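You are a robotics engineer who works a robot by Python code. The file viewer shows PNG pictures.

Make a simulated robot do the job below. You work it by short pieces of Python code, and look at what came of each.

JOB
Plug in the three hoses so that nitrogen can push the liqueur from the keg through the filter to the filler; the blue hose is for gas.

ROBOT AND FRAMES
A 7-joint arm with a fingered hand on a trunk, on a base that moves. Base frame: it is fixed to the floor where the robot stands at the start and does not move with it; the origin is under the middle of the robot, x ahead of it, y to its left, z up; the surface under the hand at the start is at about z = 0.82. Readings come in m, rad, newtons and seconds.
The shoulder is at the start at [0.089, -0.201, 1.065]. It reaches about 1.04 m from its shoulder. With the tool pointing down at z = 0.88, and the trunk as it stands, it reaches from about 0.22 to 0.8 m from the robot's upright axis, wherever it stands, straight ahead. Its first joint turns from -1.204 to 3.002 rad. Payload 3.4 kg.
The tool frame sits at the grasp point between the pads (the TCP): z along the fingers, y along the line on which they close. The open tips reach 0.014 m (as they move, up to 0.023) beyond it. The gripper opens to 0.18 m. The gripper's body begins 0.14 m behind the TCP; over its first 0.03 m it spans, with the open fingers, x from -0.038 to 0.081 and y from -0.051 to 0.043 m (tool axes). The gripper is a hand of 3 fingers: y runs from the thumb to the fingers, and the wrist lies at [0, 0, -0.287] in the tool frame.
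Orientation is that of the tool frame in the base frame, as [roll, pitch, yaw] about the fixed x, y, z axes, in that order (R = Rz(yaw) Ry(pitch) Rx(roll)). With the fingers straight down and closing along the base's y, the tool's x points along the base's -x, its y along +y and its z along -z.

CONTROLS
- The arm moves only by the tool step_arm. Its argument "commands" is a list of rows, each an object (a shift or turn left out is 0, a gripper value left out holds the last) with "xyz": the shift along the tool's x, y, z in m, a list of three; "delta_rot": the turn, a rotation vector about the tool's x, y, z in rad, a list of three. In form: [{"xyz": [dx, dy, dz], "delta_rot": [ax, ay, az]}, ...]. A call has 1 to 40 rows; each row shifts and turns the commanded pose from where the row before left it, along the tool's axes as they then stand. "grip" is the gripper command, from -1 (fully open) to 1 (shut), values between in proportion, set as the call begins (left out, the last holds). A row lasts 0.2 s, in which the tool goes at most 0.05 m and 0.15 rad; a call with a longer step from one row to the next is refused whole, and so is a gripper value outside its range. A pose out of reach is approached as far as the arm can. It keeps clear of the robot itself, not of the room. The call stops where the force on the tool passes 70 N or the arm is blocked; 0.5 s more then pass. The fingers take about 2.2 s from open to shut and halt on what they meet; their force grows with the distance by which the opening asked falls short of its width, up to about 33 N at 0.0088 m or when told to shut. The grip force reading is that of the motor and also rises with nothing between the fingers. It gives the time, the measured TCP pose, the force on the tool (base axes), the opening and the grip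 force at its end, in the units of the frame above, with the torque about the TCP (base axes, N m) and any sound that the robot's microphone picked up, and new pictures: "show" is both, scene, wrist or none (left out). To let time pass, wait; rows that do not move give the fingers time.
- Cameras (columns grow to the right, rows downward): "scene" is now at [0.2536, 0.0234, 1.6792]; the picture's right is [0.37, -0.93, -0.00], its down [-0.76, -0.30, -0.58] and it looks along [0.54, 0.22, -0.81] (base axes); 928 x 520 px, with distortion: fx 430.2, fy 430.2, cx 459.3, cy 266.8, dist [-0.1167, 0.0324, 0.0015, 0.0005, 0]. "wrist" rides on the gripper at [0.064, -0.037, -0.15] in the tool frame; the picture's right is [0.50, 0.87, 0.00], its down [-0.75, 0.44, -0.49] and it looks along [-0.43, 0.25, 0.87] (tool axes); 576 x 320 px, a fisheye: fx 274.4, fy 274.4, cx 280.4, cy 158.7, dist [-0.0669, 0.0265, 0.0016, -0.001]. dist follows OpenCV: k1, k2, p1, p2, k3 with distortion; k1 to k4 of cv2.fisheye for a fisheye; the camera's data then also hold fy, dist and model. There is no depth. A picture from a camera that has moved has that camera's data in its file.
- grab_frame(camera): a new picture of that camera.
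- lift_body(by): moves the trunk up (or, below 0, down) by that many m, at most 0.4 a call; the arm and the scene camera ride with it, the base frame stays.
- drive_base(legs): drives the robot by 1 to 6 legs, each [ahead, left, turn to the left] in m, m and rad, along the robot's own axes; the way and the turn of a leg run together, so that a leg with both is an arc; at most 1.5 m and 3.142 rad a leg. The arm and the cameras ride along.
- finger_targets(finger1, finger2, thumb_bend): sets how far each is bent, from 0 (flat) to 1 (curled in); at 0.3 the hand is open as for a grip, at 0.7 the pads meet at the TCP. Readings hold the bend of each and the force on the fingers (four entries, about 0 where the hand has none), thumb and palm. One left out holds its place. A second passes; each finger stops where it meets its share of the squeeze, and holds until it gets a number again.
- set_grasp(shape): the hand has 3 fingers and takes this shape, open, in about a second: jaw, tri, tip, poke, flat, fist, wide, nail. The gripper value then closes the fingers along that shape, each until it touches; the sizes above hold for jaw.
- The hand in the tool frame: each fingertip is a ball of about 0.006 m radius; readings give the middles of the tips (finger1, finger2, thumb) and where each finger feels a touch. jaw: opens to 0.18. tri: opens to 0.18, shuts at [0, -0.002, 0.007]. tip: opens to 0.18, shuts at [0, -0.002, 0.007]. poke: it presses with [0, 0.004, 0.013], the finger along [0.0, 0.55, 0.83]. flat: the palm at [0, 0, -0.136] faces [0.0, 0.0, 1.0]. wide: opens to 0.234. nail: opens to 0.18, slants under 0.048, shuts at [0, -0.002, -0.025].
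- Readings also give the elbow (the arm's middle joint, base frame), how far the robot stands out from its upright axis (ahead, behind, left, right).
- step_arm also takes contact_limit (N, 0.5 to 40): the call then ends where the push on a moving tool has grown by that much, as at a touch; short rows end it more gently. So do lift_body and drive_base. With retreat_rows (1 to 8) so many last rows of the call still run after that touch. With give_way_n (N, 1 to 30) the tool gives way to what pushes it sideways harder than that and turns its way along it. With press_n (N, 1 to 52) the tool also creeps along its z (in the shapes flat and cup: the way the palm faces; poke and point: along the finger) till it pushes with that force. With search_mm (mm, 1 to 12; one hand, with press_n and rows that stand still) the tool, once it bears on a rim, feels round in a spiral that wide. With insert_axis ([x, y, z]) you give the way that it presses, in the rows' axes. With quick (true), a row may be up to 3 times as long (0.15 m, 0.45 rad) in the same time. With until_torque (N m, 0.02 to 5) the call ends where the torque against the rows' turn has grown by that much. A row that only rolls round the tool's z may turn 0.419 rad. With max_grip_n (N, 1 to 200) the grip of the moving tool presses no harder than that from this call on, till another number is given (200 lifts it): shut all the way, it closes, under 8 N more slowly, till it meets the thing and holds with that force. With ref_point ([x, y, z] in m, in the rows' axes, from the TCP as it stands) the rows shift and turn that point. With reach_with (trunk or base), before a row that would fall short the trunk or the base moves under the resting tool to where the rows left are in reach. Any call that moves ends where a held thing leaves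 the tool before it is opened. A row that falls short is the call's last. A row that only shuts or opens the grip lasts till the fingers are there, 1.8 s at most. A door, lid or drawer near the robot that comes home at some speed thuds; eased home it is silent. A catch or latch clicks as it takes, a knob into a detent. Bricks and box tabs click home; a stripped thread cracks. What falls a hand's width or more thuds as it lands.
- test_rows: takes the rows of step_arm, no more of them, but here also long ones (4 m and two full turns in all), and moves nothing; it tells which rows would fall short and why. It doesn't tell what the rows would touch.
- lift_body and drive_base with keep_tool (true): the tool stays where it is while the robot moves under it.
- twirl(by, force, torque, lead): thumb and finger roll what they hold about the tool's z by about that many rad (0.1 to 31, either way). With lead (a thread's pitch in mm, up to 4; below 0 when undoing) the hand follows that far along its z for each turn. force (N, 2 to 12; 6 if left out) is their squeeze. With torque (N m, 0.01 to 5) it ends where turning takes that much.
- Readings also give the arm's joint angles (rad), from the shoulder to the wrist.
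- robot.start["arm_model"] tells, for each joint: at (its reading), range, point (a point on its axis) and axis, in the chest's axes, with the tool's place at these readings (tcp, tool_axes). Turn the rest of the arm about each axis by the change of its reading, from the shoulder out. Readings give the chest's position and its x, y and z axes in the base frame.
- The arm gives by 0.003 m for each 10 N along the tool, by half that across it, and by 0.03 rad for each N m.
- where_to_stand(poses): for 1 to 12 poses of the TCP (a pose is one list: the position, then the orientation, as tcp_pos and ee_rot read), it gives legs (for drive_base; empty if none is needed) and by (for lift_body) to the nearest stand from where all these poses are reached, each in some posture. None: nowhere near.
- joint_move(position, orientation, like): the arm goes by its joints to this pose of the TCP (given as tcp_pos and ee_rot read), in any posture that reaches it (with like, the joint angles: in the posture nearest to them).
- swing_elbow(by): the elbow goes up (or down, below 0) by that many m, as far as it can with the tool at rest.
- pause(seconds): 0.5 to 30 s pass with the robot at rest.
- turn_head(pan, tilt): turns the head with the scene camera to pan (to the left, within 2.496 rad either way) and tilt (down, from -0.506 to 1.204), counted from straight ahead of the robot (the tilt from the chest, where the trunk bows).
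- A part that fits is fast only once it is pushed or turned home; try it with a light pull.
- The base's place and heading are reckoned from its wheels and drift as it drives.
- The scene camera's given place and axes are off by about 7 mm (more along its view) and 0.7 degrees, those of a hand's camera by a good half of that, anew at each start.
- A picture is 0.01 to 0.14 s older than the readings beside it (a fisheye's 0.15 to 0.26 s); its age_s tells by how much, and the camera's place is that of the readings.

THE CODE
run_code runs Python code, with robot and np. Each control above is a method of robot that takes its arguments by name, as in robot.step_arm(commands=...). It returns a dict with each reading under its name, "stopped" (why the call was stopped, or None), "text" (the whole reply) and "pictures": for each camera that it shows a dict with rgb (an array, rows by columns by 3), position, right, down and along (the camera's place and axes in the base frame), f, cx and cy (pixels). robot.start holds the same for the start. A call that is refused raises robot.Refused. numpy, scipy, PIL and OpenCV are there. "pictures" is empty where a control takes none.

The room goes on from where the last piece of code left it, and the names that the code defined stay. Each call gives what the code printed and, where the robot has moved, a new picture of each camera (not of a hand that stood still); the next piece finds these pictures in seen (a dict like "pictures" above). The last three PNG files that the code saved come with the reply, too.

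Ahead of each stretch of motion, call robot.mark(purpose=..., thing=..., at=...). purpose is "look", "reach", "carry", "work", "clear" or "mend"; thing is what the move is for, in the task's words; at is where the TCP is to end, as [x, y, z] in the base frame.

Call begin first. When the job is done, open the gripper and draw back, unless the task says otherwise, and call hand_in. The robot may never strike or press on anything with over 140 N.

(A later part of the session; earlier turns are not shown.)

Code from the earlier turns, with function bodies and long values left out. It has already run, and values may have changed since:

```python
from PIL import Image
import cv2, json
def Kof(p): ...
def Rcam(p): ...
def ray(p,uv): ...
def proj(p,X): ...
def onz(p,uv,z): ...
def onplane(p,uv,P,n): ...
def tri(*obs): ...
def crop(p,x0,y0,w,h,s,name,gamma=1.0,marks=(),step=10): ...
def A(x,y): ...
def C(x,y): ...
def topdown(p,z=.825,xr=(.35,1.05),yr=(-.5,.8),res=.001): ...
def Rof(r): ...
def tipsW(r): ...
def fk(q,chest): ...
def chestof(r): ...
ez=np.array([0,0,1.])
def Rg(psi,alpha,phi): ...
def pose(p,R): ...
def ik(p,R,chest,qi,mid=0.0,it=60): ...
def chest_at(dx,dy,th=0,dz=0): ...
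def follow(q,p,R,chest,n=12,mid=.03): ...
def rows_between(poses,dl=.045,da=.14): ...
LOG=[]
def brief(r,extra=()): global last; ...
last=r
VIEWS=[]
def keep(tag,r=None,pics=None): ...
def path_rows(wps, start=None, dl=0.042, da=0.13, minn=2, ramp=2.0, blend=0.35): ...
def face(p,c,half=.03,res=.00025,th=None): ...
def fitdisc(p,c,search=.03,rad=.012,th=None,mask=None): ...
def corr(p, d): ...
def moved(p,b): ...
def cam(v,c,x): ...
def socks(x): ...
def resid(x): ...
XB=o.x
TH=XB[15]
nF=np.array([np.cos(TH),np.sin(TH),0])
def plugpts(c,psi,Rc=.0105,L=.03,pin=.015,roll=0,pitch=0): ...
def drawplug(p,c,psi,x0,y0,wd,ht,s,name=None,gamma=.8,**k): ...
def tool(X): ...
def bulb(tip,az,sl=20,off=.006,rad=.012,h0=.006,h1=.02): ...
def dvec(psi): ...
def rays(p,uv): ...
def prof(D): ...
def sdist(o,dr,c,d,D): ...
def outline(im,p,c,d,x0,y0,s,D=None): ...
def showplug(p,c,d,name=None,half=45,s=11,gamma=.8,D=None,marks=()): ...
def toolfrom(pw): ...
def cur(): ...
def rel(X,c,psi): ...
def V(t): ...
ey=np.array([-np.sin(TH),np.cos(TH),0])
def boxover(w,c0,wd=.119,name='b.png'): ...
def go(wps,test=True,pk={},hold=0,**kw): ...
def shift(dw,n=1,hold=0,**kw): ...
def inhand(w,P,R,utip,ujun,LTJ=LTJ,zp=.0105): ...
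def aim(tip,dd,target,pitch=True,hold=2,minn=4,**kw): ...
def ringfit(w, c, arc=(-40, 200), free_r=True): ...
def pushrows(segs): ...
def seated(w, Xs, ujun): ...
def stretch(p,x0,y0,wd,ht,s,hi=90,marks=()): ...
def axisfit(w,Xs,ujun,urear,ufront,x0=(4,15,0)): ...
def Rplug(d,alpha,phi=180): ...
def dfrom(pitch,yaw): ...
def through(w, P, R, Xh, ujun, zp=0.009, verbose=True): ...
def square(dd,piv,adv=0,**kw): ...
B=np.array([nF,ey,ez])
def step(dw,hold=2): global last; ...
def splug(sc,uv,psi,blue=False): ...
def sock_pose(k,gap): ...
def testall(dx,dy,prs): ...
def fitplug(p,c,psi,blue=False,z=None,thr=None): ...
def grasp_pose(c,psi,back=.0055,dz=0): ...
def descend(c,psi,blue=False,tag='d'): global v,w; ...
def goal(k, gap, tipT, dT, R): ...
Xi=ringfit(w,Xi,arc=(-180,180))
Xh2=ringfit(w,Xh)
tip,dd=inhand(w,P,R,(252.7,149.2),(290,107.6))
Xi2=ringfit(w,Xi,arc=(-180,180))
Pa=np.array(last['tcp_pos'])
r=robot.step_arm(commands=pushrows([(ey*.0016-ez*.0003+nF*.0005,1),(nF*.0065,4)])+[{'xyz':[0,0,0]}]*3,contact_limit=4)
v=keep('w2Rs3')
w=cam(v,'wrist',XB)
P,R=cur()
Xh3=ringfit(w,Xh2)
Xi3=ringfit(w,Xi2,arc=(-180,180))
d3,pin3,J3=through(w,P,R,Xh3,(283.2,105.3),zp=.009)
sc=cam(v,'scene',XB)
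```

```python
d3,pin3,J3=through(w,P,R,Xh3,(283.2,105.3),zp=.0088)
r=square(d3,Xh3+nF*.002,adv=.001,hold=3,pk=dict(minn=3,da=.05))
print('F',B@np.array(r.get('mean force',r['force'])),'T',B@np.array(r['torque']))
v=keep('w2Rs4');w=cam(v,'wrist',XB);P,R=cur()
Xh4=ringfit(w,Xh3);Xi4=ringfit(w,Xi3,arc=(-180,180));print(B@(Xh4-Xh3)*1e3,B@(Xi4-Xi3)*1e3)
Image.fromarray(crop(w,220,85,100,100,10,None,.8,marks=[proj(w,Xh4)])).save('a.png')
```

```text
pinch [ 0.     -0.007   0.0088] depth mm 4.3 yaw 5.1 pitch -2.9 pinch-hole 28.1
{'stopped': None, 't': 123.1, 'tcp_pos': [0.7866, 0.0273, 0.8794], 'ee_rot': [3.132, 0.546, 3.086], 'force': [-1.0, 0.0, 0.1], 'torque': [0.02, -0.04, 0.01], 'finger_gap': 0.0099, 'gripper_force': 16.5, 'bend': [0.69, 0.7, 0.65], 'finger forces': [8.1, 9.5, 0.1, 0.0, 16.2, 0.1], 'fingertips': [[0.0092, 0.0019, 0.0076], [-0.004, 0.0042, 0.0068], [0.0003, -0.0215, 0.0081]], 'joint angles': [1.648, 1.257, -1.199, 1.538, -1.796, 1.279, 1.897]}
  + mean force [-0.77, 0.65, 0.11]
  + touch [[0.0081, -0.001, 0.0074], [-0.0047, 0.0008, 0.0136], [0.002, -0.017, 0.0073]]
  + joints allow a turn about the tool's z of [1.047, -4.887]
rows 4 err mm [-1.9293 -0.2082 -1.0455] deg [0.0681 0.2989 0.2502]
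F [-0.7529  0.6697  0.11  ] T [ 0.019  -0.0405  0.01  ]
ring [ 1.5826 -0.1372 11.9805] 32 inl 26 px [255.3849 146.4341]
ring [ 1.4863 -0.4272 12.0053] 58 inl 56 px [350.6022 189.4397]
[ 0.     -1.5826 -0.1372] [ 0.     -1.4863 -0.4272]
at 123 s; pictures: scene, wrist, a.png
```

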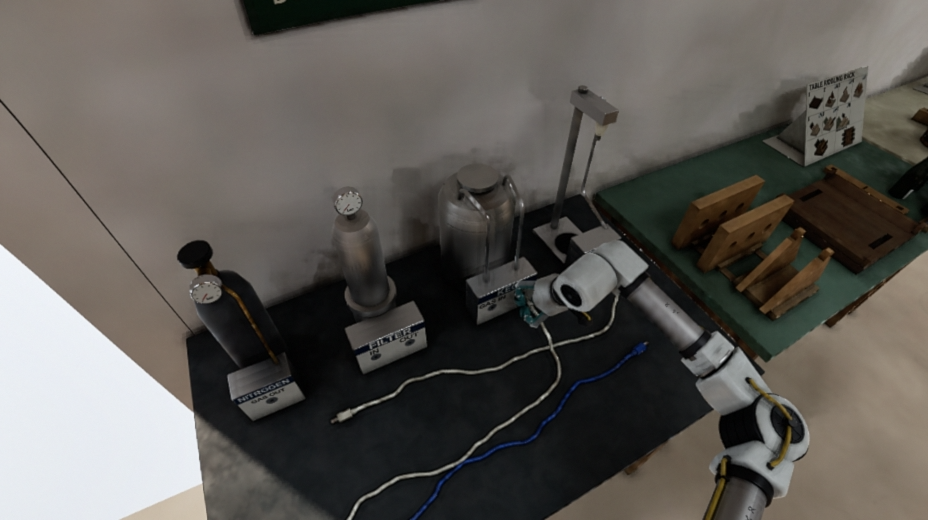

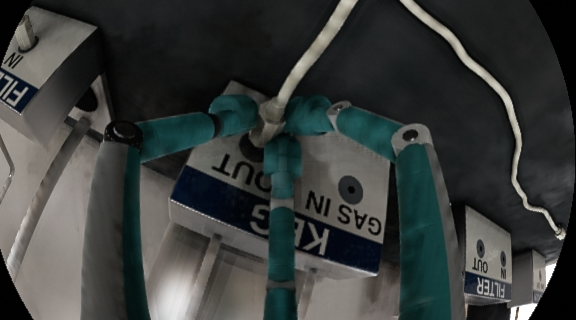

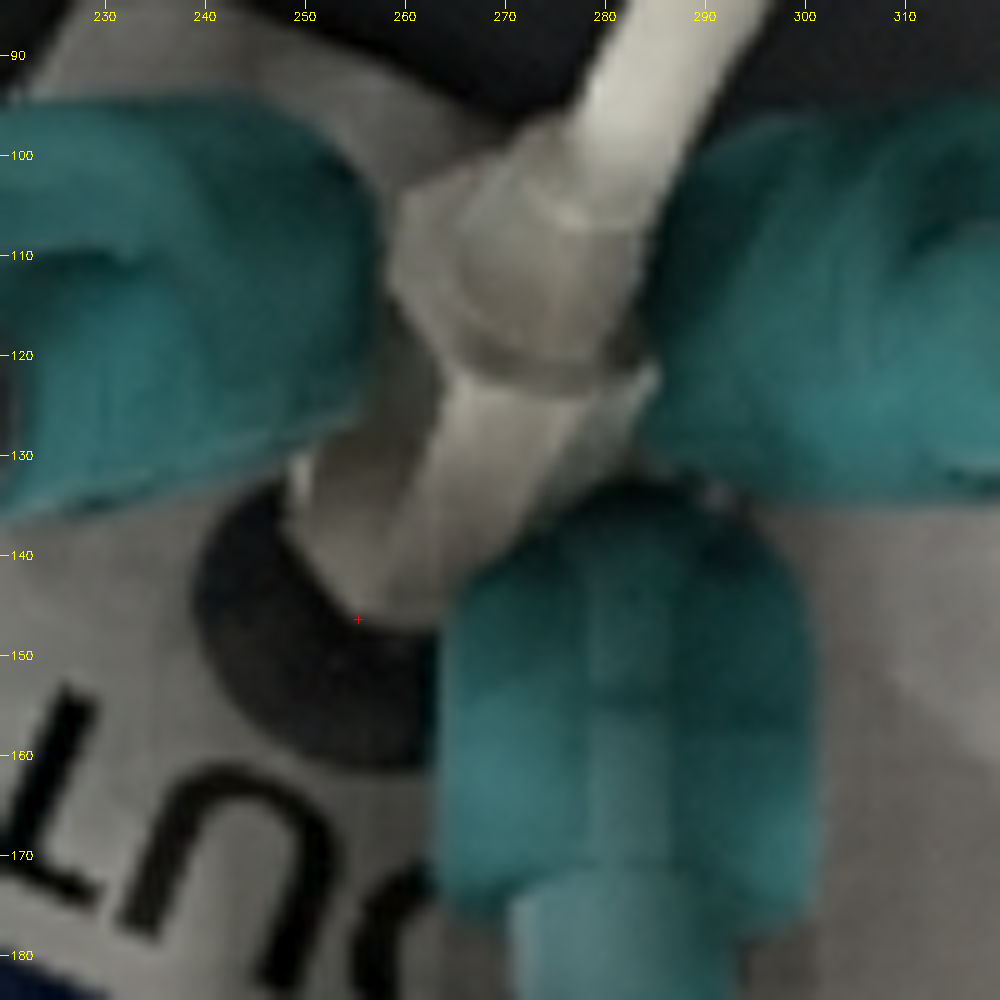

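```python
for zp in (.008,.009,.010): through(w,P,R,Xh4,(281,101.5),zp=zp)
d4,pin4,J4=through(w,P,R,Xh4,(281,101.5),zp=.009)
print('tool yaw',np.degrees(np.arctan2(-R[1,0],-R[0,0])-TH))
Image.fromarray(outline(crop(w,230,85,80,80,13,None,.8,marks=[proj(w,Xh4)]),w,J4+d4*.025,d4,230,85,13)).save('a.png')
for r_ in LOG:
    if 'fingertips' in r_ and r_['t']>55: print(r_['t'],r_['gripper_force'],r_['bend'],r_['finger forces'],(np.array(r_['fingertips'])*1e3).round(1).tolist(),(B@np.array(r_.get('mean force',r_['force']))).round(1),r_['torque'],r_.get('heard'))
```

```text
pinch [ 0.     -0.0087  0.008 ] depth mm 3.2 yaw 1.5 pitch 1.4 pinch-hole 27.8
pinch [ 0.     -0.0086  0.009 ] depth mm 4.7 yaw 1.3 pitch 3.3 pinch-hole 27.3
pinch [ 0.     -0.0084  0.01  ] depth mm 6.2 yaw 1.1 pitch 5.2 pinch-hole 26.8
pinch [ 0.     -0.0086  0.009 ] depth mm 4.7 yaw 1.3 pitch 3.3 pinch-hole 27.3
tool yaw -4.65670919030367
56.5 0.9 [0.7, 0.7, 0.64] [1.9, 0.1, 0.1, 0.0, 0.0, 0.1] [[8.4, -0.1, 9.5], [-6.2, 2.5, 8.0], [0.1, -18.2, 7.3]] [-0.7  0.6  0.6] [0.01, 0.02, 0.0] None
57.0 0.1 [0.69, 0.7, 0.66] [0.0, 0.0, 0.1, 0.1, 0.1, 0.0] [[3.6, 12.3, 5.5], [-6.2, 2.5, 8.0], [-0.1, -16.8, 7.1]] [-0.3  0.1  0.7] [-0.02, -0.04, -0.02] None
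57.7 0.8 [0.7, 0.7, 0.66] [1.1, 0.0, 0.0, 0.0, 0.0, 0.0] [[5.9, 2.8, 8.1], [-6.2, 2.5, 8.0], [-0.1, -14.6, 6.5]] [-0.2  0.3 -0.1] [0.04, 0.01, 0.0] None
60.1 0.2 [0.7, 0.7, 0.55] [0.8, 0.0, 0.1, 0.0, 0.1, 0.0] [[5.4, 2.3, 7.4], [-6.2, 2.5, 8.0], [0.3, -39.8, 7.2]] [-0.   0.4  0.6] [-0.01, -0.03, -0.01] None
61.9 0.1 [0.7, 0.7, 0.55] [0.1, 0.0, 0.1, 0.0, 0.0, 0.0] [[6.4, 3.9, 7.3], [-6.2, 2.5, 8.0], [0.3, -39.8, 7.2]] [-0.1  0.4  0.2] [0.0, -0.01, -0.01] None
65.1 0.0 [0.7, 0.7, 0.55] [0.0, 0.1, 0.0, 0.1, 0.0, 0.0] [[6.4, 3.9, 7.3], [-6.2, 2.5, 8.0], [0.3, -39.8, 7.2]] [ 0.1 -0.   0.1] [0.01, -0.04, 0.04] None
66.9 0.0 [0.7, 0.7, 0.55] [0.0, 0.0, 0.0, 0.1, 0.0, 0.1] [[6.4, 3.9, 7.3], [-6.2, 2.5, 8.0], [0.3, -39.8, 7.2]] [-0.1  0.2 -0. ] [-0.02, 0.01, -0.01] None
67.7 0.1 [0.7, 0.7, 0.55] [0.0, 0.0, 0.0, 0.1, 0.0, 0.1] [[6.4, 3.9, 7.3], [-6.2, 2.5, 8.0], [0.3, -39.8, 7.2]] [0.4 1.  1. ] [0.01, 0.01, 0.05] None
68.9 20.4 [0.68, 0.69, 0.68] [12.2, 6.5, 0.0, 0.0, 22.2, 0.1] [[6.0, 7.9, 9.2], [-7.3, 6.0, 6.4], [-0.1, -16.0, 9.3]] [-1.  -1.4  0.2] [0.04, -0.05, -0.13] None
72.0 21.8 [0.69, 0.7, 0.65] [13.5, 7.5, 0.0, 0.0, 22.6, 0.0] [[8.1, 5.5, 8.3], [-5.0, 2.8, 7.5], [-0.2, -18.8, 8.8]] [ 0.1 -3.3  0.7] [-0.03, -0.08, -0.17] None
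73.5 21.1 [0.68, 0.7, 0.65] [13.1, 8.0, 0.0, 0.0, 20.3, 0.0] [[8.9, 3.2, 7.6], [-4.3, 4.0, 7.5], [-0.1, -18.3, 7.2]] [ 0.3 -0.4  0.4] [-0.03, -0.04, -0.03] None
74.4 21.1 [0.68, 0.7, 0.65] [13.1, 8.1, 0.1, 0.1, 20.4, 0.0] [[8.9, 3.2, 7.6], [-4.3, 4.0, 7.5], [-0.1, -18.3, 7.2]] [-0.4 -0.6  0.9] [-0.05, -0.06, -0.01] None
75.3 21.1 [0.68, 0.7, 0.65] [13.1, 8.2, 0.1, 0.0, 20.6, 0.0] [[8.9, 3.2, 7.6], [-4.3, 4.0, 7.5], [-0.1, -18.3, 7.2]] [-2.2 -0.7  0.5] [-0.03, -0.03, -0.07] None
76.2 21.6 [0.68, 0.7, 0.65] [13.0, 8.1, 0.1, 0.1, 20.8, 0.1] [[8.9, 3.2, 7.6], [-2.8, 3.9, 8.0], [-0.1, -18.3, 7.2]] [-3.8 -0.9  0.7] [-0.03, 0.0, -0.07] None
77.1 21.5 [0.68, 0.7, 0.65] [13.0, 8.2, 0.0, 0.0, 21.2, 0.0] [[8.9, 3.2, 7.6], [-2.8, 3.9, 8.0], [-0.1, -18.3, 7.2]] [-3.  -1.4  0.7] [-0.01, 0.01, -0.09] None
78.0 21.6 [0.68, 0.7, 0.65] [13.0, 8.0, 0.0, 0.0, 21.3, 0.1] [[8.9, 3.2, 7.6], [-2.8, 3.9, 8.0], [-0.1, -18.3, 7.2]] [-4.4 -1.7  0.6] [-0.01, -0.02, -0.11] None
78.9 21.1 [0.68, 0.7, 0.65] [13.1, 8.2, 0.0, 0.1, 21.1, 0.0] [[9.6, 4.6, 8.7], [-2.8, 3.9, 8.0], [-0.1, -18.3, 7.2]] [-6.9 -1.2  0.9] [-0.02, -0.04, -0.1] None
79.8 21.1 [0.68, 0.71, 0.65] [13.0, 8.3, 0.0, 0.0, 21.1, 0.0] [[10.9, 4.6, 7.9], [-2.5, 3.8, 8.0], [-0.1, -18.3, 7.2]] [-9.8 -1.   0.5] [-0.03, 0.05, -0.13] None
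80.7 20.4 [0.68, 0.71, 0.65] [12.9, 8.5, 0.0, 0.0, 20.6, 0.0] [[10.9, 4.6, 7.9], [-2.5, 3.8, 8.0], [-0.1, -18.3, 7.2]] [-12.2  -0.3   1.5] [-0.02, 0.04, -0.22] None
81.4 21.2 [0.67, 0.71, 0.66] [12.9, 8.6, 0.0, 0.1, 20.2, 0.0] [[12.3, 4.4, 8.2], [-1.2, 4.5, 6.2], [-0.1, -18.3, 7.2]] [-15.5  -0.4   1.1] [-0.03, 0.1, -0.23] None
82.1 21.0 [0.67, 0.71, 0.66] [12.9, 8.8, 0.0, 0.0, 20.5, 0.0] [[13.6, 3.2, 8.4], [-0.2, 3.9, 7.0], [-0.1, -18.3, 7.2]] [-16.   -0.    1.1] [0.01, 0.15, -0.25] None
82.8 21.4 [0.67, 0.71, 0.65] [12.8, 8.4, 0.1, 0.1, 21.1, 0.0] [[13.4, 3.9, 8.9], [-0.2, 3.9, 7.0], [-0.1, -18.3, 7.2]] [-13.8  -0.9   1.5] [0.01, 0.1, -0.28] snap
84.3 20.5 [0.68, 0.7, 0.65] [13.5, 7.0, 0.0, 0.0, 21.2, 0.0] [[10.0, 3.4, 7.5], [-3.3, 3.3, 8.6], [-0.2, -20.1, 9.2]] [ 8.6 -1.6  0.6] [-0.02, -0.14, -0.03] None
85.7 0.4 [0.67, 0.7, 0.55] [0.3, 0.2, 0.0, 0.0, 0.0, 0.0] [[12.1, 3.4, 7.7], [-6.0, 3.2, 7.7], [0.0, -41.4, 7.4]] [2.1 0.4 0.4] [-0.01, 0.0, 0.01] None
88.3 0.1 [0.7, 0.69, 0.56] [0.0, 0.0, 0.1, 0.0, 0.1, 0.0] [[6.1, 3.7, 8.1], [-6.0, 3.2, 7.7], [-0.4, -39.2, 7.7]] [0.4 0.1 0.1] [-0.01, -0.02, 0.02] None
92.1 0.0 [0.7, 0.69, 0.56] [0.1, 0.0, 0.0, 0.0, 0.1, 0.0] [[6.1, 3.7, 8.1], [-6.0, 3.2, 7.7], [-0.4, -39.2, 7.7]] [-0.3 -0.3 -0.2] [0.01, 0.0, -0.02] None
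92.9 0.0 [0.7, 0.69, 0.56] [0.1, 0.0, 0.1, 0.0, 0.1, 0.1] [[6.1, 3.7, 8.1], [-6.0, 3.2, 7.7], [-0.4, -39.2, 7.7]] [-0.  -0.1  0.2] [-0.01, 0.03, -0.02] None
94.8 0.1 [0.7, 0.69, 0.56] [0.0, 0.0, 0.0, 0.0, 0.1, 0.1] [[6.1, 3.7, 8.1], [-6.0, 3.2, 7.7], [-0.4, -39.2, 7.7]] [-0.7  0.1 -0.2] [-0.01, 0.0, 0.0] None
97.1 0.8 [0.7, 0.7, 0.54] [0.4, 0.0, 0.1, 0.0, 0.0, 0.0] [[6.0, 3.5, 7.4], [-6.0, 3.2, 7.7], [-0.4, -41.3, 6.3]] [ 0.5 -0.   0.6] [0.02, 0.01, 0.01] None
97.6 0.7 [0.7, 0.7, 0.55] [1.8, 0.0, 0.0, 0.0, 0.1, 0.0] [[5.0, 4.1, 7.8], [-6.0, 3.2, 7.7], [-0.3, -40.7, 7.0]] [-0.3  0.1  1. ] [0.03, 0.0, 0.01] None
98.4 1.1 [0.7, 0.7, 0.55] [0.8, 0.0, 0.1, 0.1, 1.2, 0.1] [[6.1, 3.1, 7.2], [-6.0, 3.2, 7.7], [0.0, -39.7, 7.1]] [1.2 0.3 2. ] [-0.02, 0.03, 0.03] None
99.5 2.6 [0.7, 0.7, 0.63] [0.0, 1.0, 0.0, 0.0, 4.1, 0.0] [[5.6, 3.3, 8.1], [-5.6, 3.1, 7.7], [0.1, -25.5, 8.5]] [-0.6  0.4  2.7] [-0.03, 0.11, -0.01] None
101.0 1.3 [0.7, 0.7, 0.64] [0.1, 1.0, 0.0, 0.0, 0.9, 0.0] [[6.4, 3.9, 7.3], [-4.5, 2.9, 4.2], [-0.2, -23.2, 9.3]] [-0.1 -0.3  0.2] [-0.02, 0.0, 0.03] None
102.5 5.6 [0.69, 0.7, 0.66] [1.6, 4.3, 0.1, 0.0, 5.0, 0.1] [[5.8, 4.9, 8.2], [-5.8, 3.5, 9.4], [-0.4, -22.2, 9.6]] [-0.9 -0.4  4. ] [-0.04, 0.01, 0.01] None
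103.9 12.9 [0.7, 0.7, 0.66] [6.6, 8.3, 0.1, 0.0, 11.7, 0.0] [[4.9, 1.8, 6.8], [-6.6, 2.4, 8.7], [0.2, -23.6, 10.1]] [ 0.  -0.3  3.9] [-0.07, 0.03, 0.02] None
105.2 3.3 [0.7, 0.7, 0.41] [0.1, 0.1, 0.1, 0.0, 6.9, 0.0] [[5.8, 2.4, 7.5], [-5.6, 4.5, 7.0], [-0.2, -53.2, 11.1]] [0.6 0.3 5.1] [-0.07, 0.38, -0.1] None
106.7 1.3 [0.7, 0.7, 0.41] [0.0, 0.1, 0.1, 0.1, 2.5, 0.1] [[5.9, 2.8, 6.8], [-5.8, 2.5, 6.8], [0.2, -50.6, 11.0]] [-0.5  1.4  2.6] [-0.05, 0.15, -0.07] None
107.2 2.9 [0.7, 0.7, 0.39] [0.1, 0.0, 0.1, 0.0, 5.4, 0.0] [[5.9, 2.8, 6.8], [-5.8, 2.5, 6.8], [-0.2, -52.2, 12.2]] [-0.4  1.6  3.6] [-0.06, 0.29, -0.08] None
108.0 0.0 [0.7, 0.7, 0.37] [0.0, 0.0, 0.0, 0.0, 0.0, 0.0] [[5.9, 2.8, 6.8], [-5.8, 2.5, 6.8], [0.2, -52.7, 13.7]] [-0.  -0.4  0.5] [0.01, 0.01, 0.01] None
108.9 0.1 [0.7, 0.7, 0.56] [0.0, 0.0, 0.0, 0.0, 0.0, 0.0] [[5.9, 2.8, 6.8], [-5.8, 2.5, 6.8], [-0.1, -37.8, 6.8]] [-0.   0.1 -0.1] [-0.03, -0.02, -0.01] None
110.7 1.5 [0.7, 0.69, 0.56] [3.1, 0.1, 0.0, 0.0, 0.0, 0.0] [[5.2, 3.2, 6.9], [-6.5, 3.4, 7.8], [-0.1, -37.8, 6.8]] [-1.  -0.3  3.6] [-0.02, 0.01, 0.0] None
111.2 0.9 [0.7, 0.7, 0.56] [3.1, 0.0, 0.0, 0.1, 0.0, 0.1] [[6.3, 4.2, 7.7], [-6.5, 3.4, 7.8], [-0.1, -37.8, 6.8]] [-1.3 -0.6  3.3] [-0.02, -0.01, 0.01] None
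112.5 23.0 [0.68, 0.68, 0.67] [16.4, 10.3, 0.1, 0.1, 20.8, 0.1] [[5.8, 8.1, 8.7], [-7.3, 7.5, 7.9], [-0.4, -15.8, 9.0]] [-1.2 -0.3  4.4] [0.02, 0.0, -0.02] None
114.1 20.6 [0.68, 0.68, 0.67] [8.6, 11.1, 0.1, 0.0, 20.0, 0.0] [[7.2, 8.3, 10.0], [-7.3, 7.5, 7.9], [0.4, -16.7, 8.2]] [-0.3 -0.1 -0.5] [0.02, -0.02, 0.02] None
117.7 20.2 [0.68, 0.68, 0.67] [8.7, 11.2, 0.0, 0.0, 19.9, 0.1] [[7.2, 8.3, 10.0], [-7.3, 7.5, 7.9], [0.4, -16.7, 8.2]] [ 0.4 -0.4 -0.1] [0.0, 0.01, 0.02] None
119.5 19.8 [0.68, 0.68, 0.67] [8.8, 11.1, 0.0, 0.0, 20.0, 0.0] [[7.9, 8.3, 10.4], [-7.3, 7.5, 7.9], [0.4, -16.7, 8.2]] [-0.  -0.  -0.4] [0.02, -0.02, -0.03] None
121.3 18.2 [0.69, 0.7, 0.65] [8.2, 10.9, 0.0, 0.1, 17.4, 0.0] [[9.0, 4.0, 7.2], [-5.0, 5.2, 7.0], [0.7, -18.7, 8.1]] [0.2 0.3 0.1] [0.02, -0.08, 0.03] None
123.1 16.5 [0.69, 0.7, 0.65] [8.1, 9.5, 0.1, 0.0, 16.2, 0.1] [[9.2, 1.9, 7.6], [-4.0, 4.2, 6.8], [0.3, -21.5, 8.1]] [-0.8  0.7  0.1] [0.02, -0.04, 0.01] None
at 123 s; pictures: a.png
```

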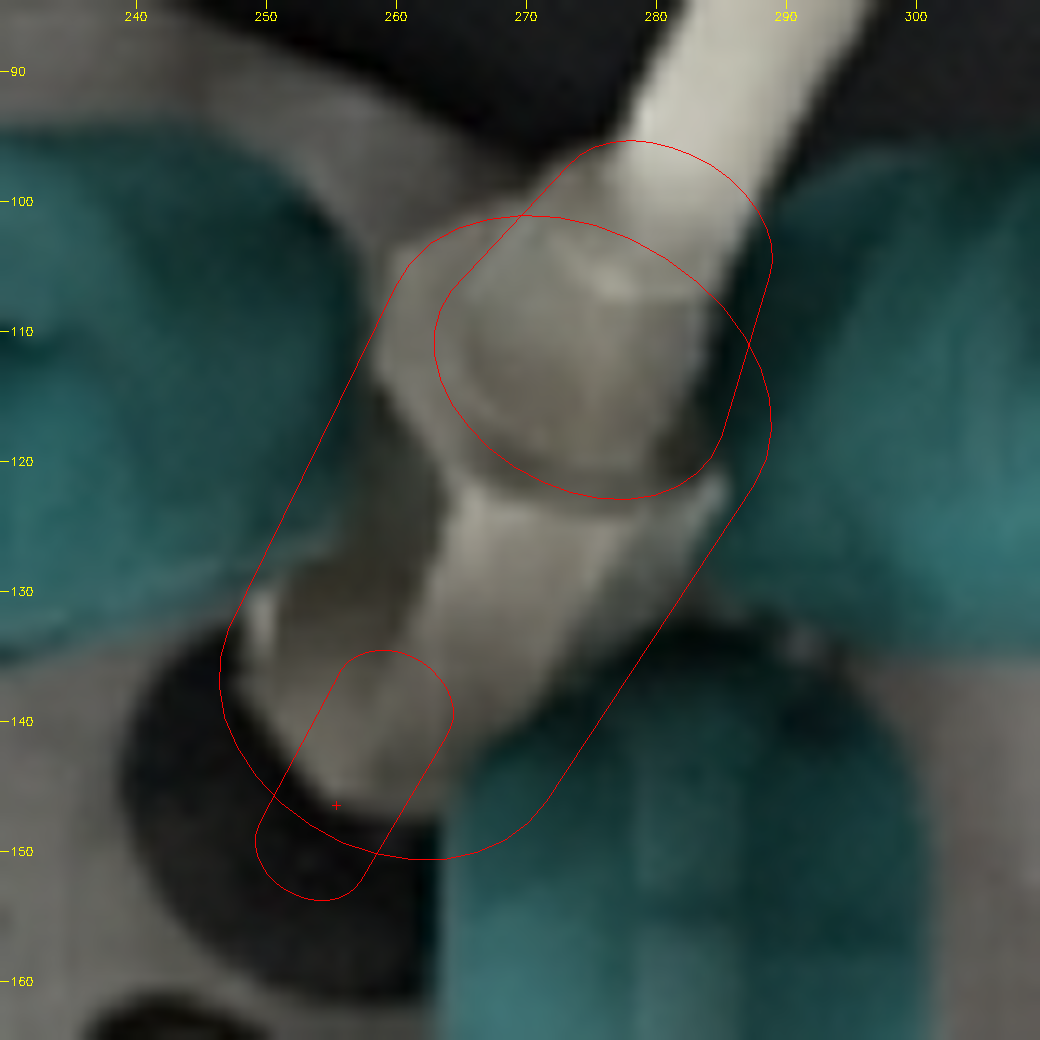

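```python
Pa=np.array(last['tcp_pos'])
def push(d,lim,n=4,side=0,up=0,hold=3):
    r=robot.step_arm(commands=pushrows([(nF*d+ey*side+ez*up,n)])+[{'xyz':[0,0,0]}]*hold,contact_limit=lim)
    global last;last=r;LOG.append(r)
    print('pos',(B@(np.array(r['tcp_pos'])-Pa)*1e3).round(1),'F',(B@np.array(r.get('mean force',r['force']))).round(1),'T',r['torque'],'ff',r['finger forces'],'tips',(np.array(r['fingertips'])*1e3).round(1).tolist(),r['stopped'],r.get('heard'))
    return r
r=push(.007,6)
v=keep('w2Rs5');w=cam(v,'wrist',XB);P,R=cur()
Xh5=ringfit(w,Xh4);Xi5=ringfit(w,Xi4,arc=(-180,180));print(B@(Xh5-Xh4)*1e3,B@(Xi5-Xi4)*1e3)
Image.fromarray(crop(w,220,85,100,100,10,None,.8,marks=[proj(w,Xh5)])).save('a.png')
```

```text
pos [6.6 1.9 1.1] F [-2.7  1.1  0.3] T [0.0, -0.01, 0.0] ff [8.0, 9.9, 0.1, 0.0, 16.2, 0.0] tips [[9.2, 1.9, 7.6], [-4.0, 4.2, 6.8], [0.3, -21.5, 8.1]] None None
ring [ 0.2327 -0.5926 11.963 ] 38 inl 23 px [256.5636 141.7364]
ring [-0.4479 -0.7452 12.1163] 57 inl 49 px [353.6904 185.9363]
[ 0.     -0.2327 -0.5926] [ 0.      0.4479 -0.7452]
at 125 s; pictures: scene, wrist, a.png
```

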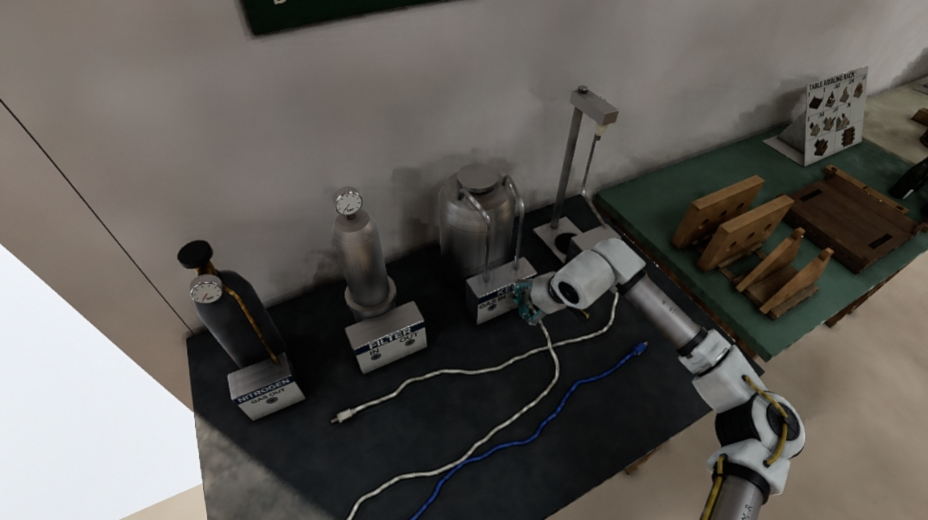

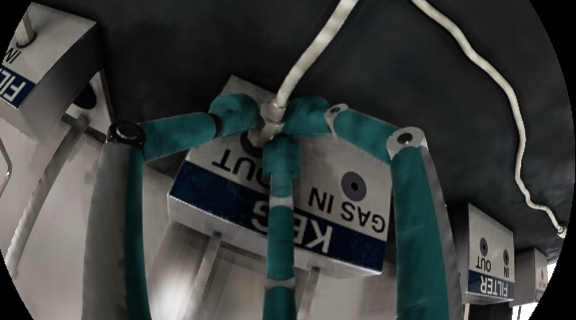

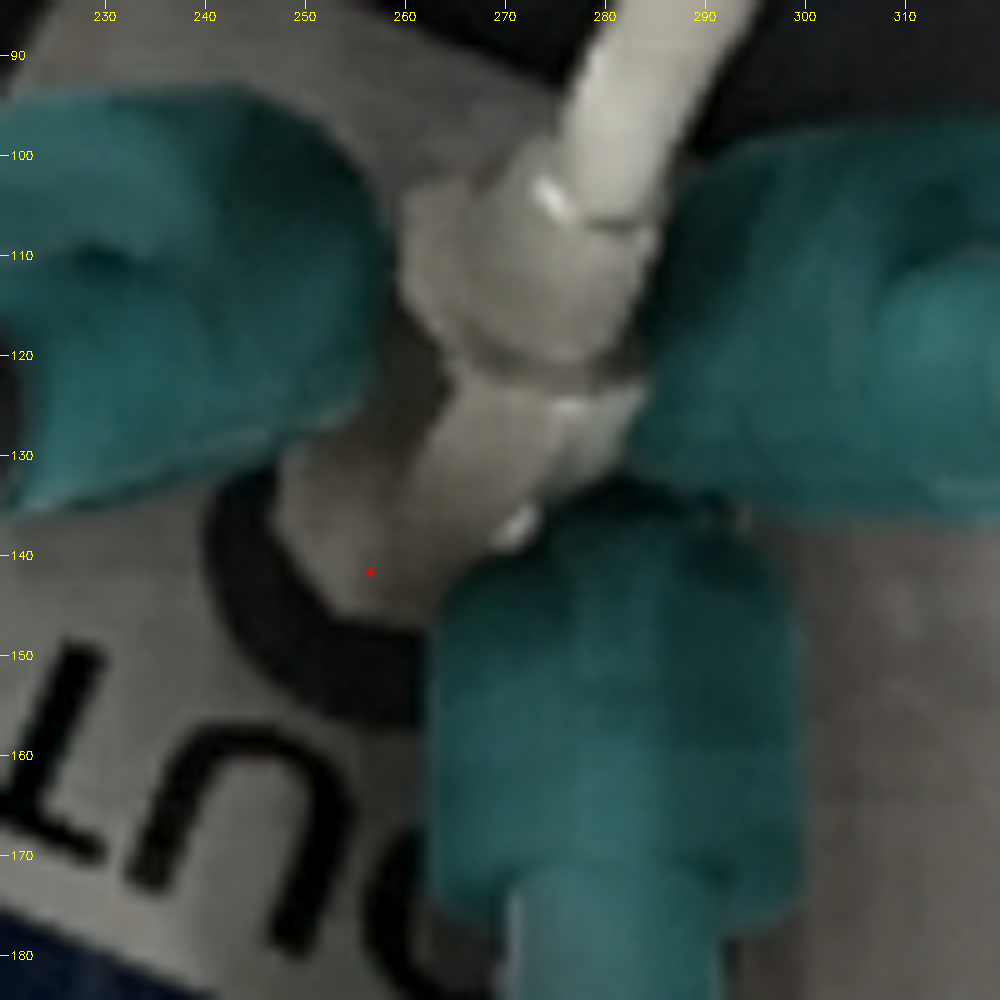

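```python
through(w,P,R,Xh5,(280.7,101.3),zp=.008)
r=robot.finger_targets(thumb_bend=.68);last=r;LOG.append(r)
print(r['gripper_force'],r['finger forces'],r['fingertips'],B@np.array(r['mean force']),r['torque'])
if r['gripper_force']>15:
    r=push(.009,13,n=4,hold=2)
v=keep('w2Rs6');w=cam(v,'wrist',XB);P,R=cur()
Xh6=ringfit(w,Xh5);Xi6=ringfit(w,Xi5,arc=(-180,180));print(B@(Xh6-Xh5)*1e3,B@(Xi6-Xi5)*1e3)
Image.fromarray(crop(w,220,85,100,100,10,None,.8,marks=[proj(w,Xh6)])).save('a.png')
```

```text
pinch [ 0.     -0.0093  0.008 ] depth mm 6.2 yaw 1.1 pitch -1.2 pinch-hole 23.6
17.7 [8.6, 8.1, 0.1, 0.0, 17.7, 0.0] [[0.0097, 0.0038, 0.0083], [-0.0043, 0.005, 0.0094], [0.0, -0.0192, 0.0072]] [-2.9953 -1.3228  0.13  ] [0.0, -0.06, -0.02]
pos [10.3 -0.5  1.7] F [-11.1   1.3   1.1] T [0.03, 0.11, -0.18] ff [10.1, 11.6, 0.0, 0.1, 20.7, 0.0] tips [[12.0, 1.6, 8.7], [-1.4, 3.6, 7.2], [-0.1, -19.8, 8.0]] None None
ring [-2.7757  0.5357 11.9776] 36 inl 9 px [261.6368 140.1754]
ring [-0.8159  0.6008 12.0468] 60 inl 51 px [358.1735 184.1597]
[-0.      2.7757  0.5357] [-0.      0.8159  0.6008]
at 128 s; pictures: scene, wrist, a.png
```

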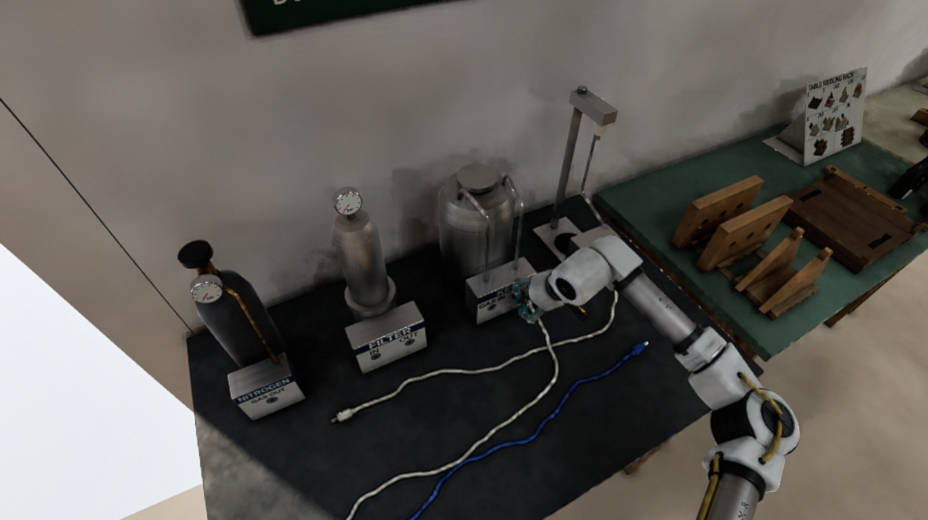

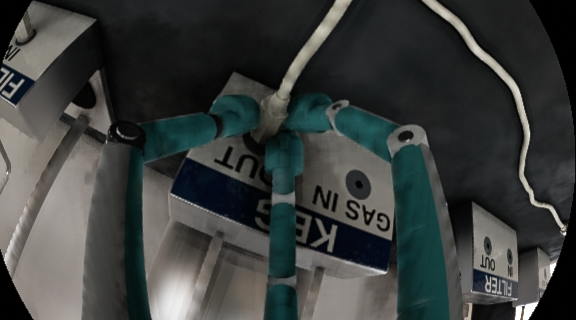

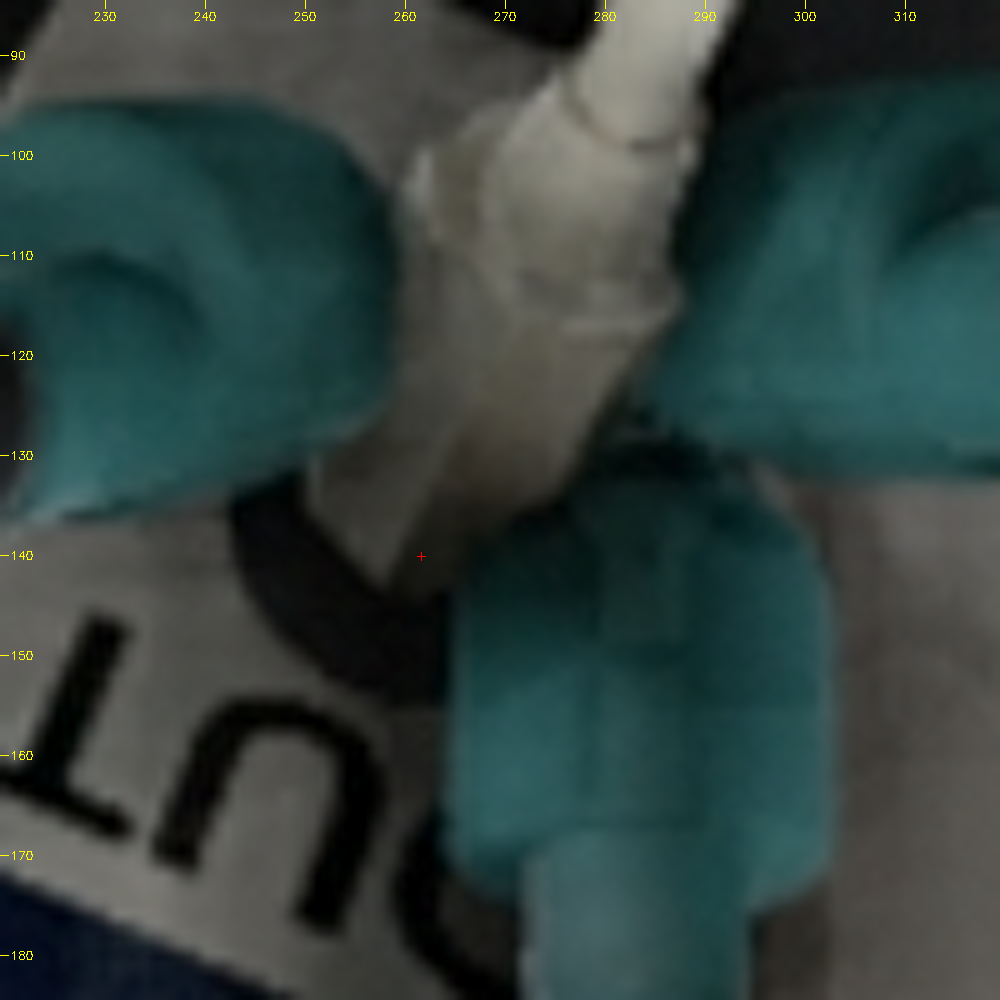

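```python
off=(Xh4-Xi4);print(B@off*1e3)
Xh6=Xi6+off;print(proj(w,Xh6),last['touch'])
for zp in (.007,.008,.009,.010,.011): through(w,P,R,Xh6,(283.3,93.3),zp=zp)
seated(w,Xh6,(283.3,93.3))
w5=cam(V('w2Rs5'),'wrist',XB);seated(w5,Xi5+off,(280.7,101.3))
w4=cam(V('w2Rs4'),'wrist',XB);seated(w4,Xi4+off,(281,101.5))
sc=cam(v,'scene',XB);sc5=cam(V('w2Rs5'),'scene',XB)
d6,pin6,J6=through(w,P,R,Xh6,(283.3,93.3),zp=.009)
Image.fromarray(np.hstack([crop(sc5,505,275,50,60,12,None,.7),crop(sc,505,275,50,60,12,None,.7,marks=list(proj(sc,[Xh6,J6])))])).save('b.png')
Image.fromarray(outline(crop(w,230,80,80,80,13,None,.7,marks=[proj(w,Xh6)]),w,J6+d6*.025,d6,230,80,13)).save('a.png')
```

```text
[  0.     -79.9614   0.1576]
[259.9432 139.2911] [[0.0108, -0.0006, 0.0084], [-0.0023, -0.0004, 0.0141], [0.0006, -0.0175, 0.0079]]
pinch [ 0.     -0.0091  0.007 ] depth mm 2.9 yaw 3.4 pitch -3.1 pinch-hole 19.0
pinch [ 0.     -0.0089  0.008 ] depth mm 5.3 yaw 3.1 pitch -0.5 pinch-hole 18.4
pinch [ 0.     -0.0088  0.009 ] depth mm 7.5 yaw 2.9 pitch 2.2 pinch-hole 17.9
pinch [ 0.     -0.0087  0.01  ] depth mm 9.5 yaw 2.7 pitch 5.1 pinch-hole 17.4
pinch [ 0.     -0.0085  0.011 ] depth mm 11.3 yaw 2.4 pitch 8.1 pinch-hole 17.0
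junction 48.2 mm before the face (home = 38.5), -2.6 mm to the left
junction 46.5 mm before the face (home = 38.5), -1.4 mm to the left
junction 52.2 mm before the face (home = 38.5), -1.5 mm to the left
pinch [ 0.     -0.0088  0.009 ] depth mm 7.5 yaw 2.9 pitch 2.2 pinch-hole 17.9
at 128 s; pictures: b.png, a.png
```

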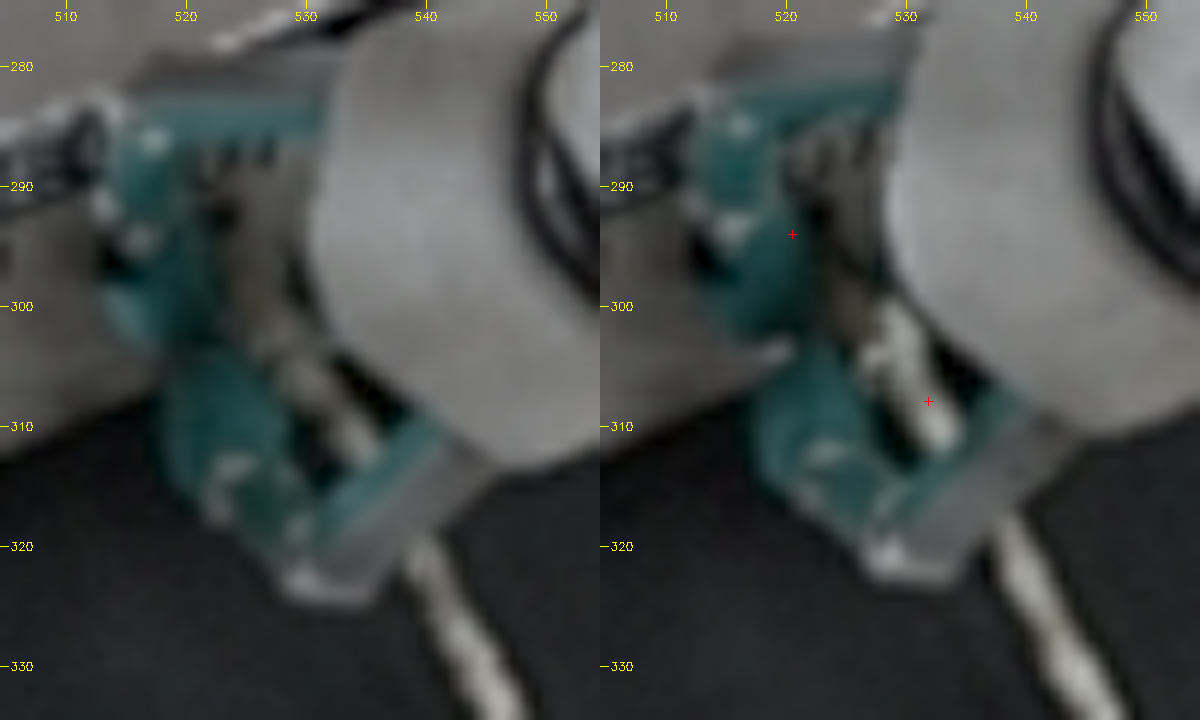

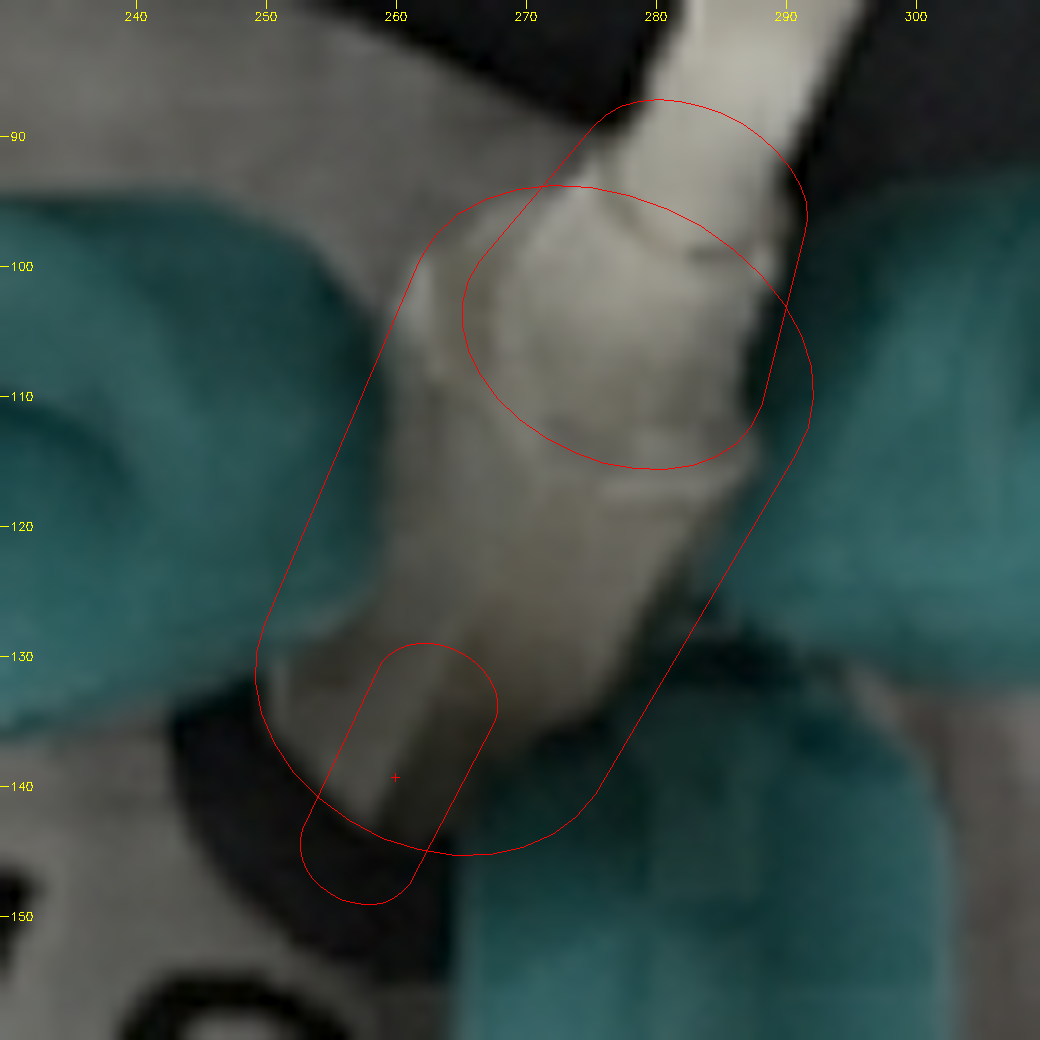

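```python
def mhole(Xh,r=None):
    r=r or last;F=np.array(r.get('mean force',r['force']));M=np.array(r['torque'])-np.cross(Xh-np.array(r['tcp_pos']),F);print('M about hole',(B@M).round(3));return B@M
mhole(Xh6)
r=push(.001,10,n=3,side=.003,up=.0013,hold=3);mhole(Xh6)
v=keep('w2Rs7');w=cam(v,'wrist',XB);P,R=cur()
Xi7=ringfit(w,Xi6,arc=(-180,180));Xh7=Xi7+off
Image.fromarray(crop(w,230,80,80,80,13,None,.7,marks=[proj(w,Xh7)])).save('a.png')
```

```text
M about hole [ 0.029  0.04  -0.13 ]
pos [11.2  1.2  1. ] F [-10.3  -2.3   0.4] T [-0.01, 0.14, -0.23] ff [9.6, 10.2, 0.0, 0.0, 21.6, 0.2] tips [[13.0, 0.7, 9.5], [-1.0, 3.4, 7.0], [-0.1, -19.8, 8.0]] None None
M about hole [ 0.015  0.07  -0.088]
ring [-0.1101 -0.4175 12.0145] 58 inl 51 px [358.5902 182.0625]
at 129 s; pictures: scene, wrist, a.png
```

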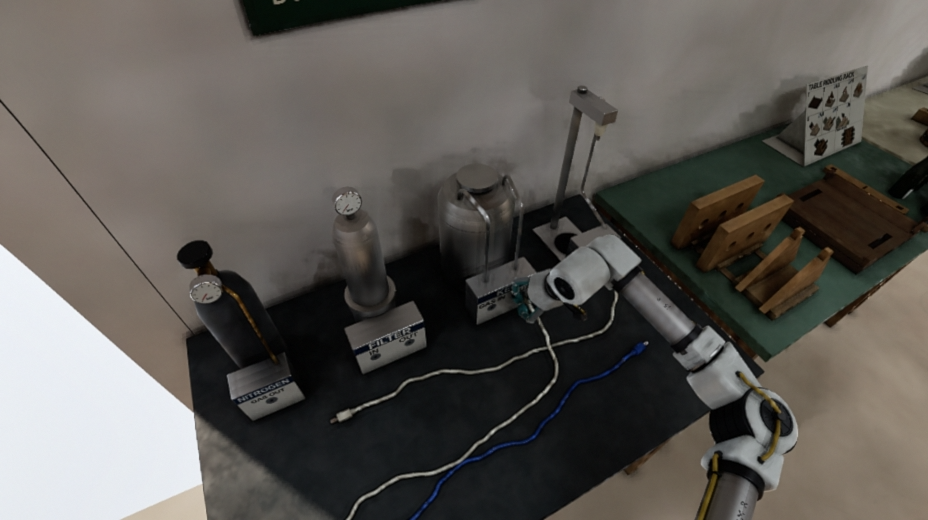

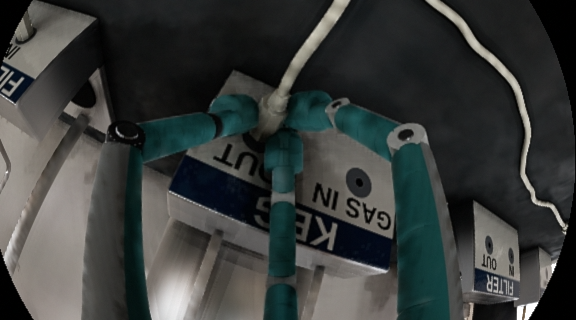

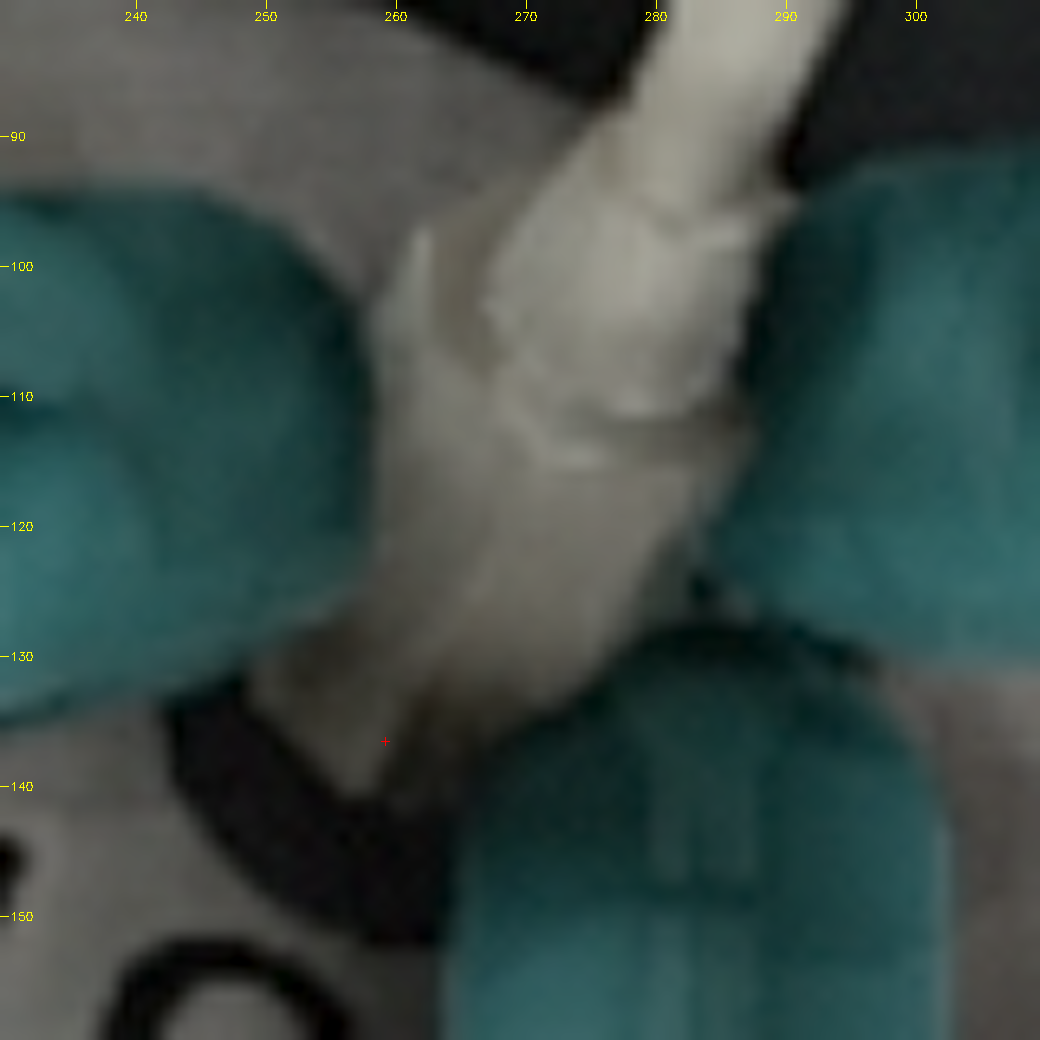

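```python
seated(w,Xh7,(282.7,91.3))
for zp in (.008,.009,.010,.011): through(w,P,R,Xh7,(282.7,91.3),zp=zp)
print([ (x['tag'],x.get('t')) for x in VIEWS][-32:]); print(VIEWS[-1].keys());print(last['touch'])
```

```text
junction 46.9 mm before the face (home = 38.5), -1.8 mm to the left
pinch [ 0.     -0.0101  0.008 ] depth mm 5.3 yaw 2.4 pitch -2.1 pinch-hole 16.5
pinch [-0.     -0.0099  0.009 ] depth mm 7.8 yaw 2.2 pitch 0.9 pinch-hole 16.0
pinch [ 0.     -0.0098  0.01  ] depth mm 10.0 yaw 1.9 pitch 4.1 pinch-hole 15.5
pinch [ 0.     -0.0097  0.011 ] depth mm 12.1 yaw 1.6 pitch 7.5 pinch-hole 15.1
[('ins1', None), ('ins2', None), ('ins3', None), ('ret1', None), ('air1', None), ('air2', None), ('air3', None), ('sq1', None), ('ins4', None), ('ins5', None), ('ins6', None), ('pull1', None), ('rel2', None), ('st3', None), ('h2R', None), ('d2R', None), ('g2R', None), ('l2R', None), ('g2Rb', None), ('g2Rc', None), ('g2Rd', None), ('g2Re', None), ('h2Rb', None), ('w2Rd3', None), ('w2Rg3', None), ('w2Rs', None), ('w2Rs2', None), ('w2Rs3', None), ('w2Rs4', None), ('w2Rs5', None), ('w2Rs6', None), ('w2Rs7', None)]
dict_keys(['tag', 'p', 'R', 'r', 'scene', 'wrist'])
[[0.0121, -0.0024, 0.0084], [-0.0016, -0.0006, 0.0138], [0.001, -0.0165, 0.0089]]
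at 129 s; pictures: none, as the robot has not moved
```

```python
ims=[]
for t in ['sq1','ins4','ins5','ins6','pull1','w2Rs5','w2Rs6','w2Rs7']:
    vv=V(t);ww=cam(vv,'wrist',XB);im=crop(ww,215,75,95,95,4,None,.7,step=20);cv2.putText(im,'%s %.1f'%(t,vv['r']['t']),(5,370),0,.6,(255,0,0),2);ims.append(im)
    print(t,vv['r']['t'],vv['r'].get('touch'),vv['r']['ee_rot'])
Image.fromarray(np.vstack([np.hstack(ims[:4]),np.hstack(ims[4:])])).save('a.png')
```

```text
sq1 72.0 [[0.0081, 0.0018, 0.0066], [-0.0042, 0.0003, 0.0115], [0.0003, -0.0166, 0.0092]] [-3.132, 0.59, -2.891]
ins4 78.9 [[0.0099, 0.0013, 0.0071], [-0.0033, 0.0, 0.012], [0.0002, -0.0157, 0.0094]] [-3.131, 0.584, -3.051]
ins5 80.7 [[0.0101, 0.001, 0.0068], [-0.0025, 0.0008, 0.0119], [0.0004, -0.0157, 0.0096]] [-3.132, 0.583, -3.056]
ins6 82.8 [[0.0123, 0.0011, 0.0077], [0.0, 0.0012, 0.0106], [0.0005, -0.0167, 0.009]] [-3.132, 0.58, -3.056]
pull1 84.3 [[0.0096, 0.0003, 0.0071], [-0.0032, 0.0003, 0.0122], [0.0, -0.0177, 0.0105]] [-3.13, 0.596, -3.044]
w2Rs5 124.7 [[0.0072, -0.0006, 0.0067], [-0.0045, 0.0002, 0.0129], [0.0005, -0.0169, 0.0093]] [3.133, 0.545, 3.086]
w2Rs6 127.5 [[0.0108, -0.0006, 0.0084], [-0.0023, -0.0004, 0.0141], [0.0006, -0.0175, 0.0079]] [3.132, 0.537, 3.082]
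w2Rs7 128.9 [[0.0121, -0.0024, 0.0084], [-0.0016, -0.0006, 0.0138], [0.001, -0.0165, 0.0089]] [3.136, 0.535, 3.08]
at 129 s; pictures: a.png
```

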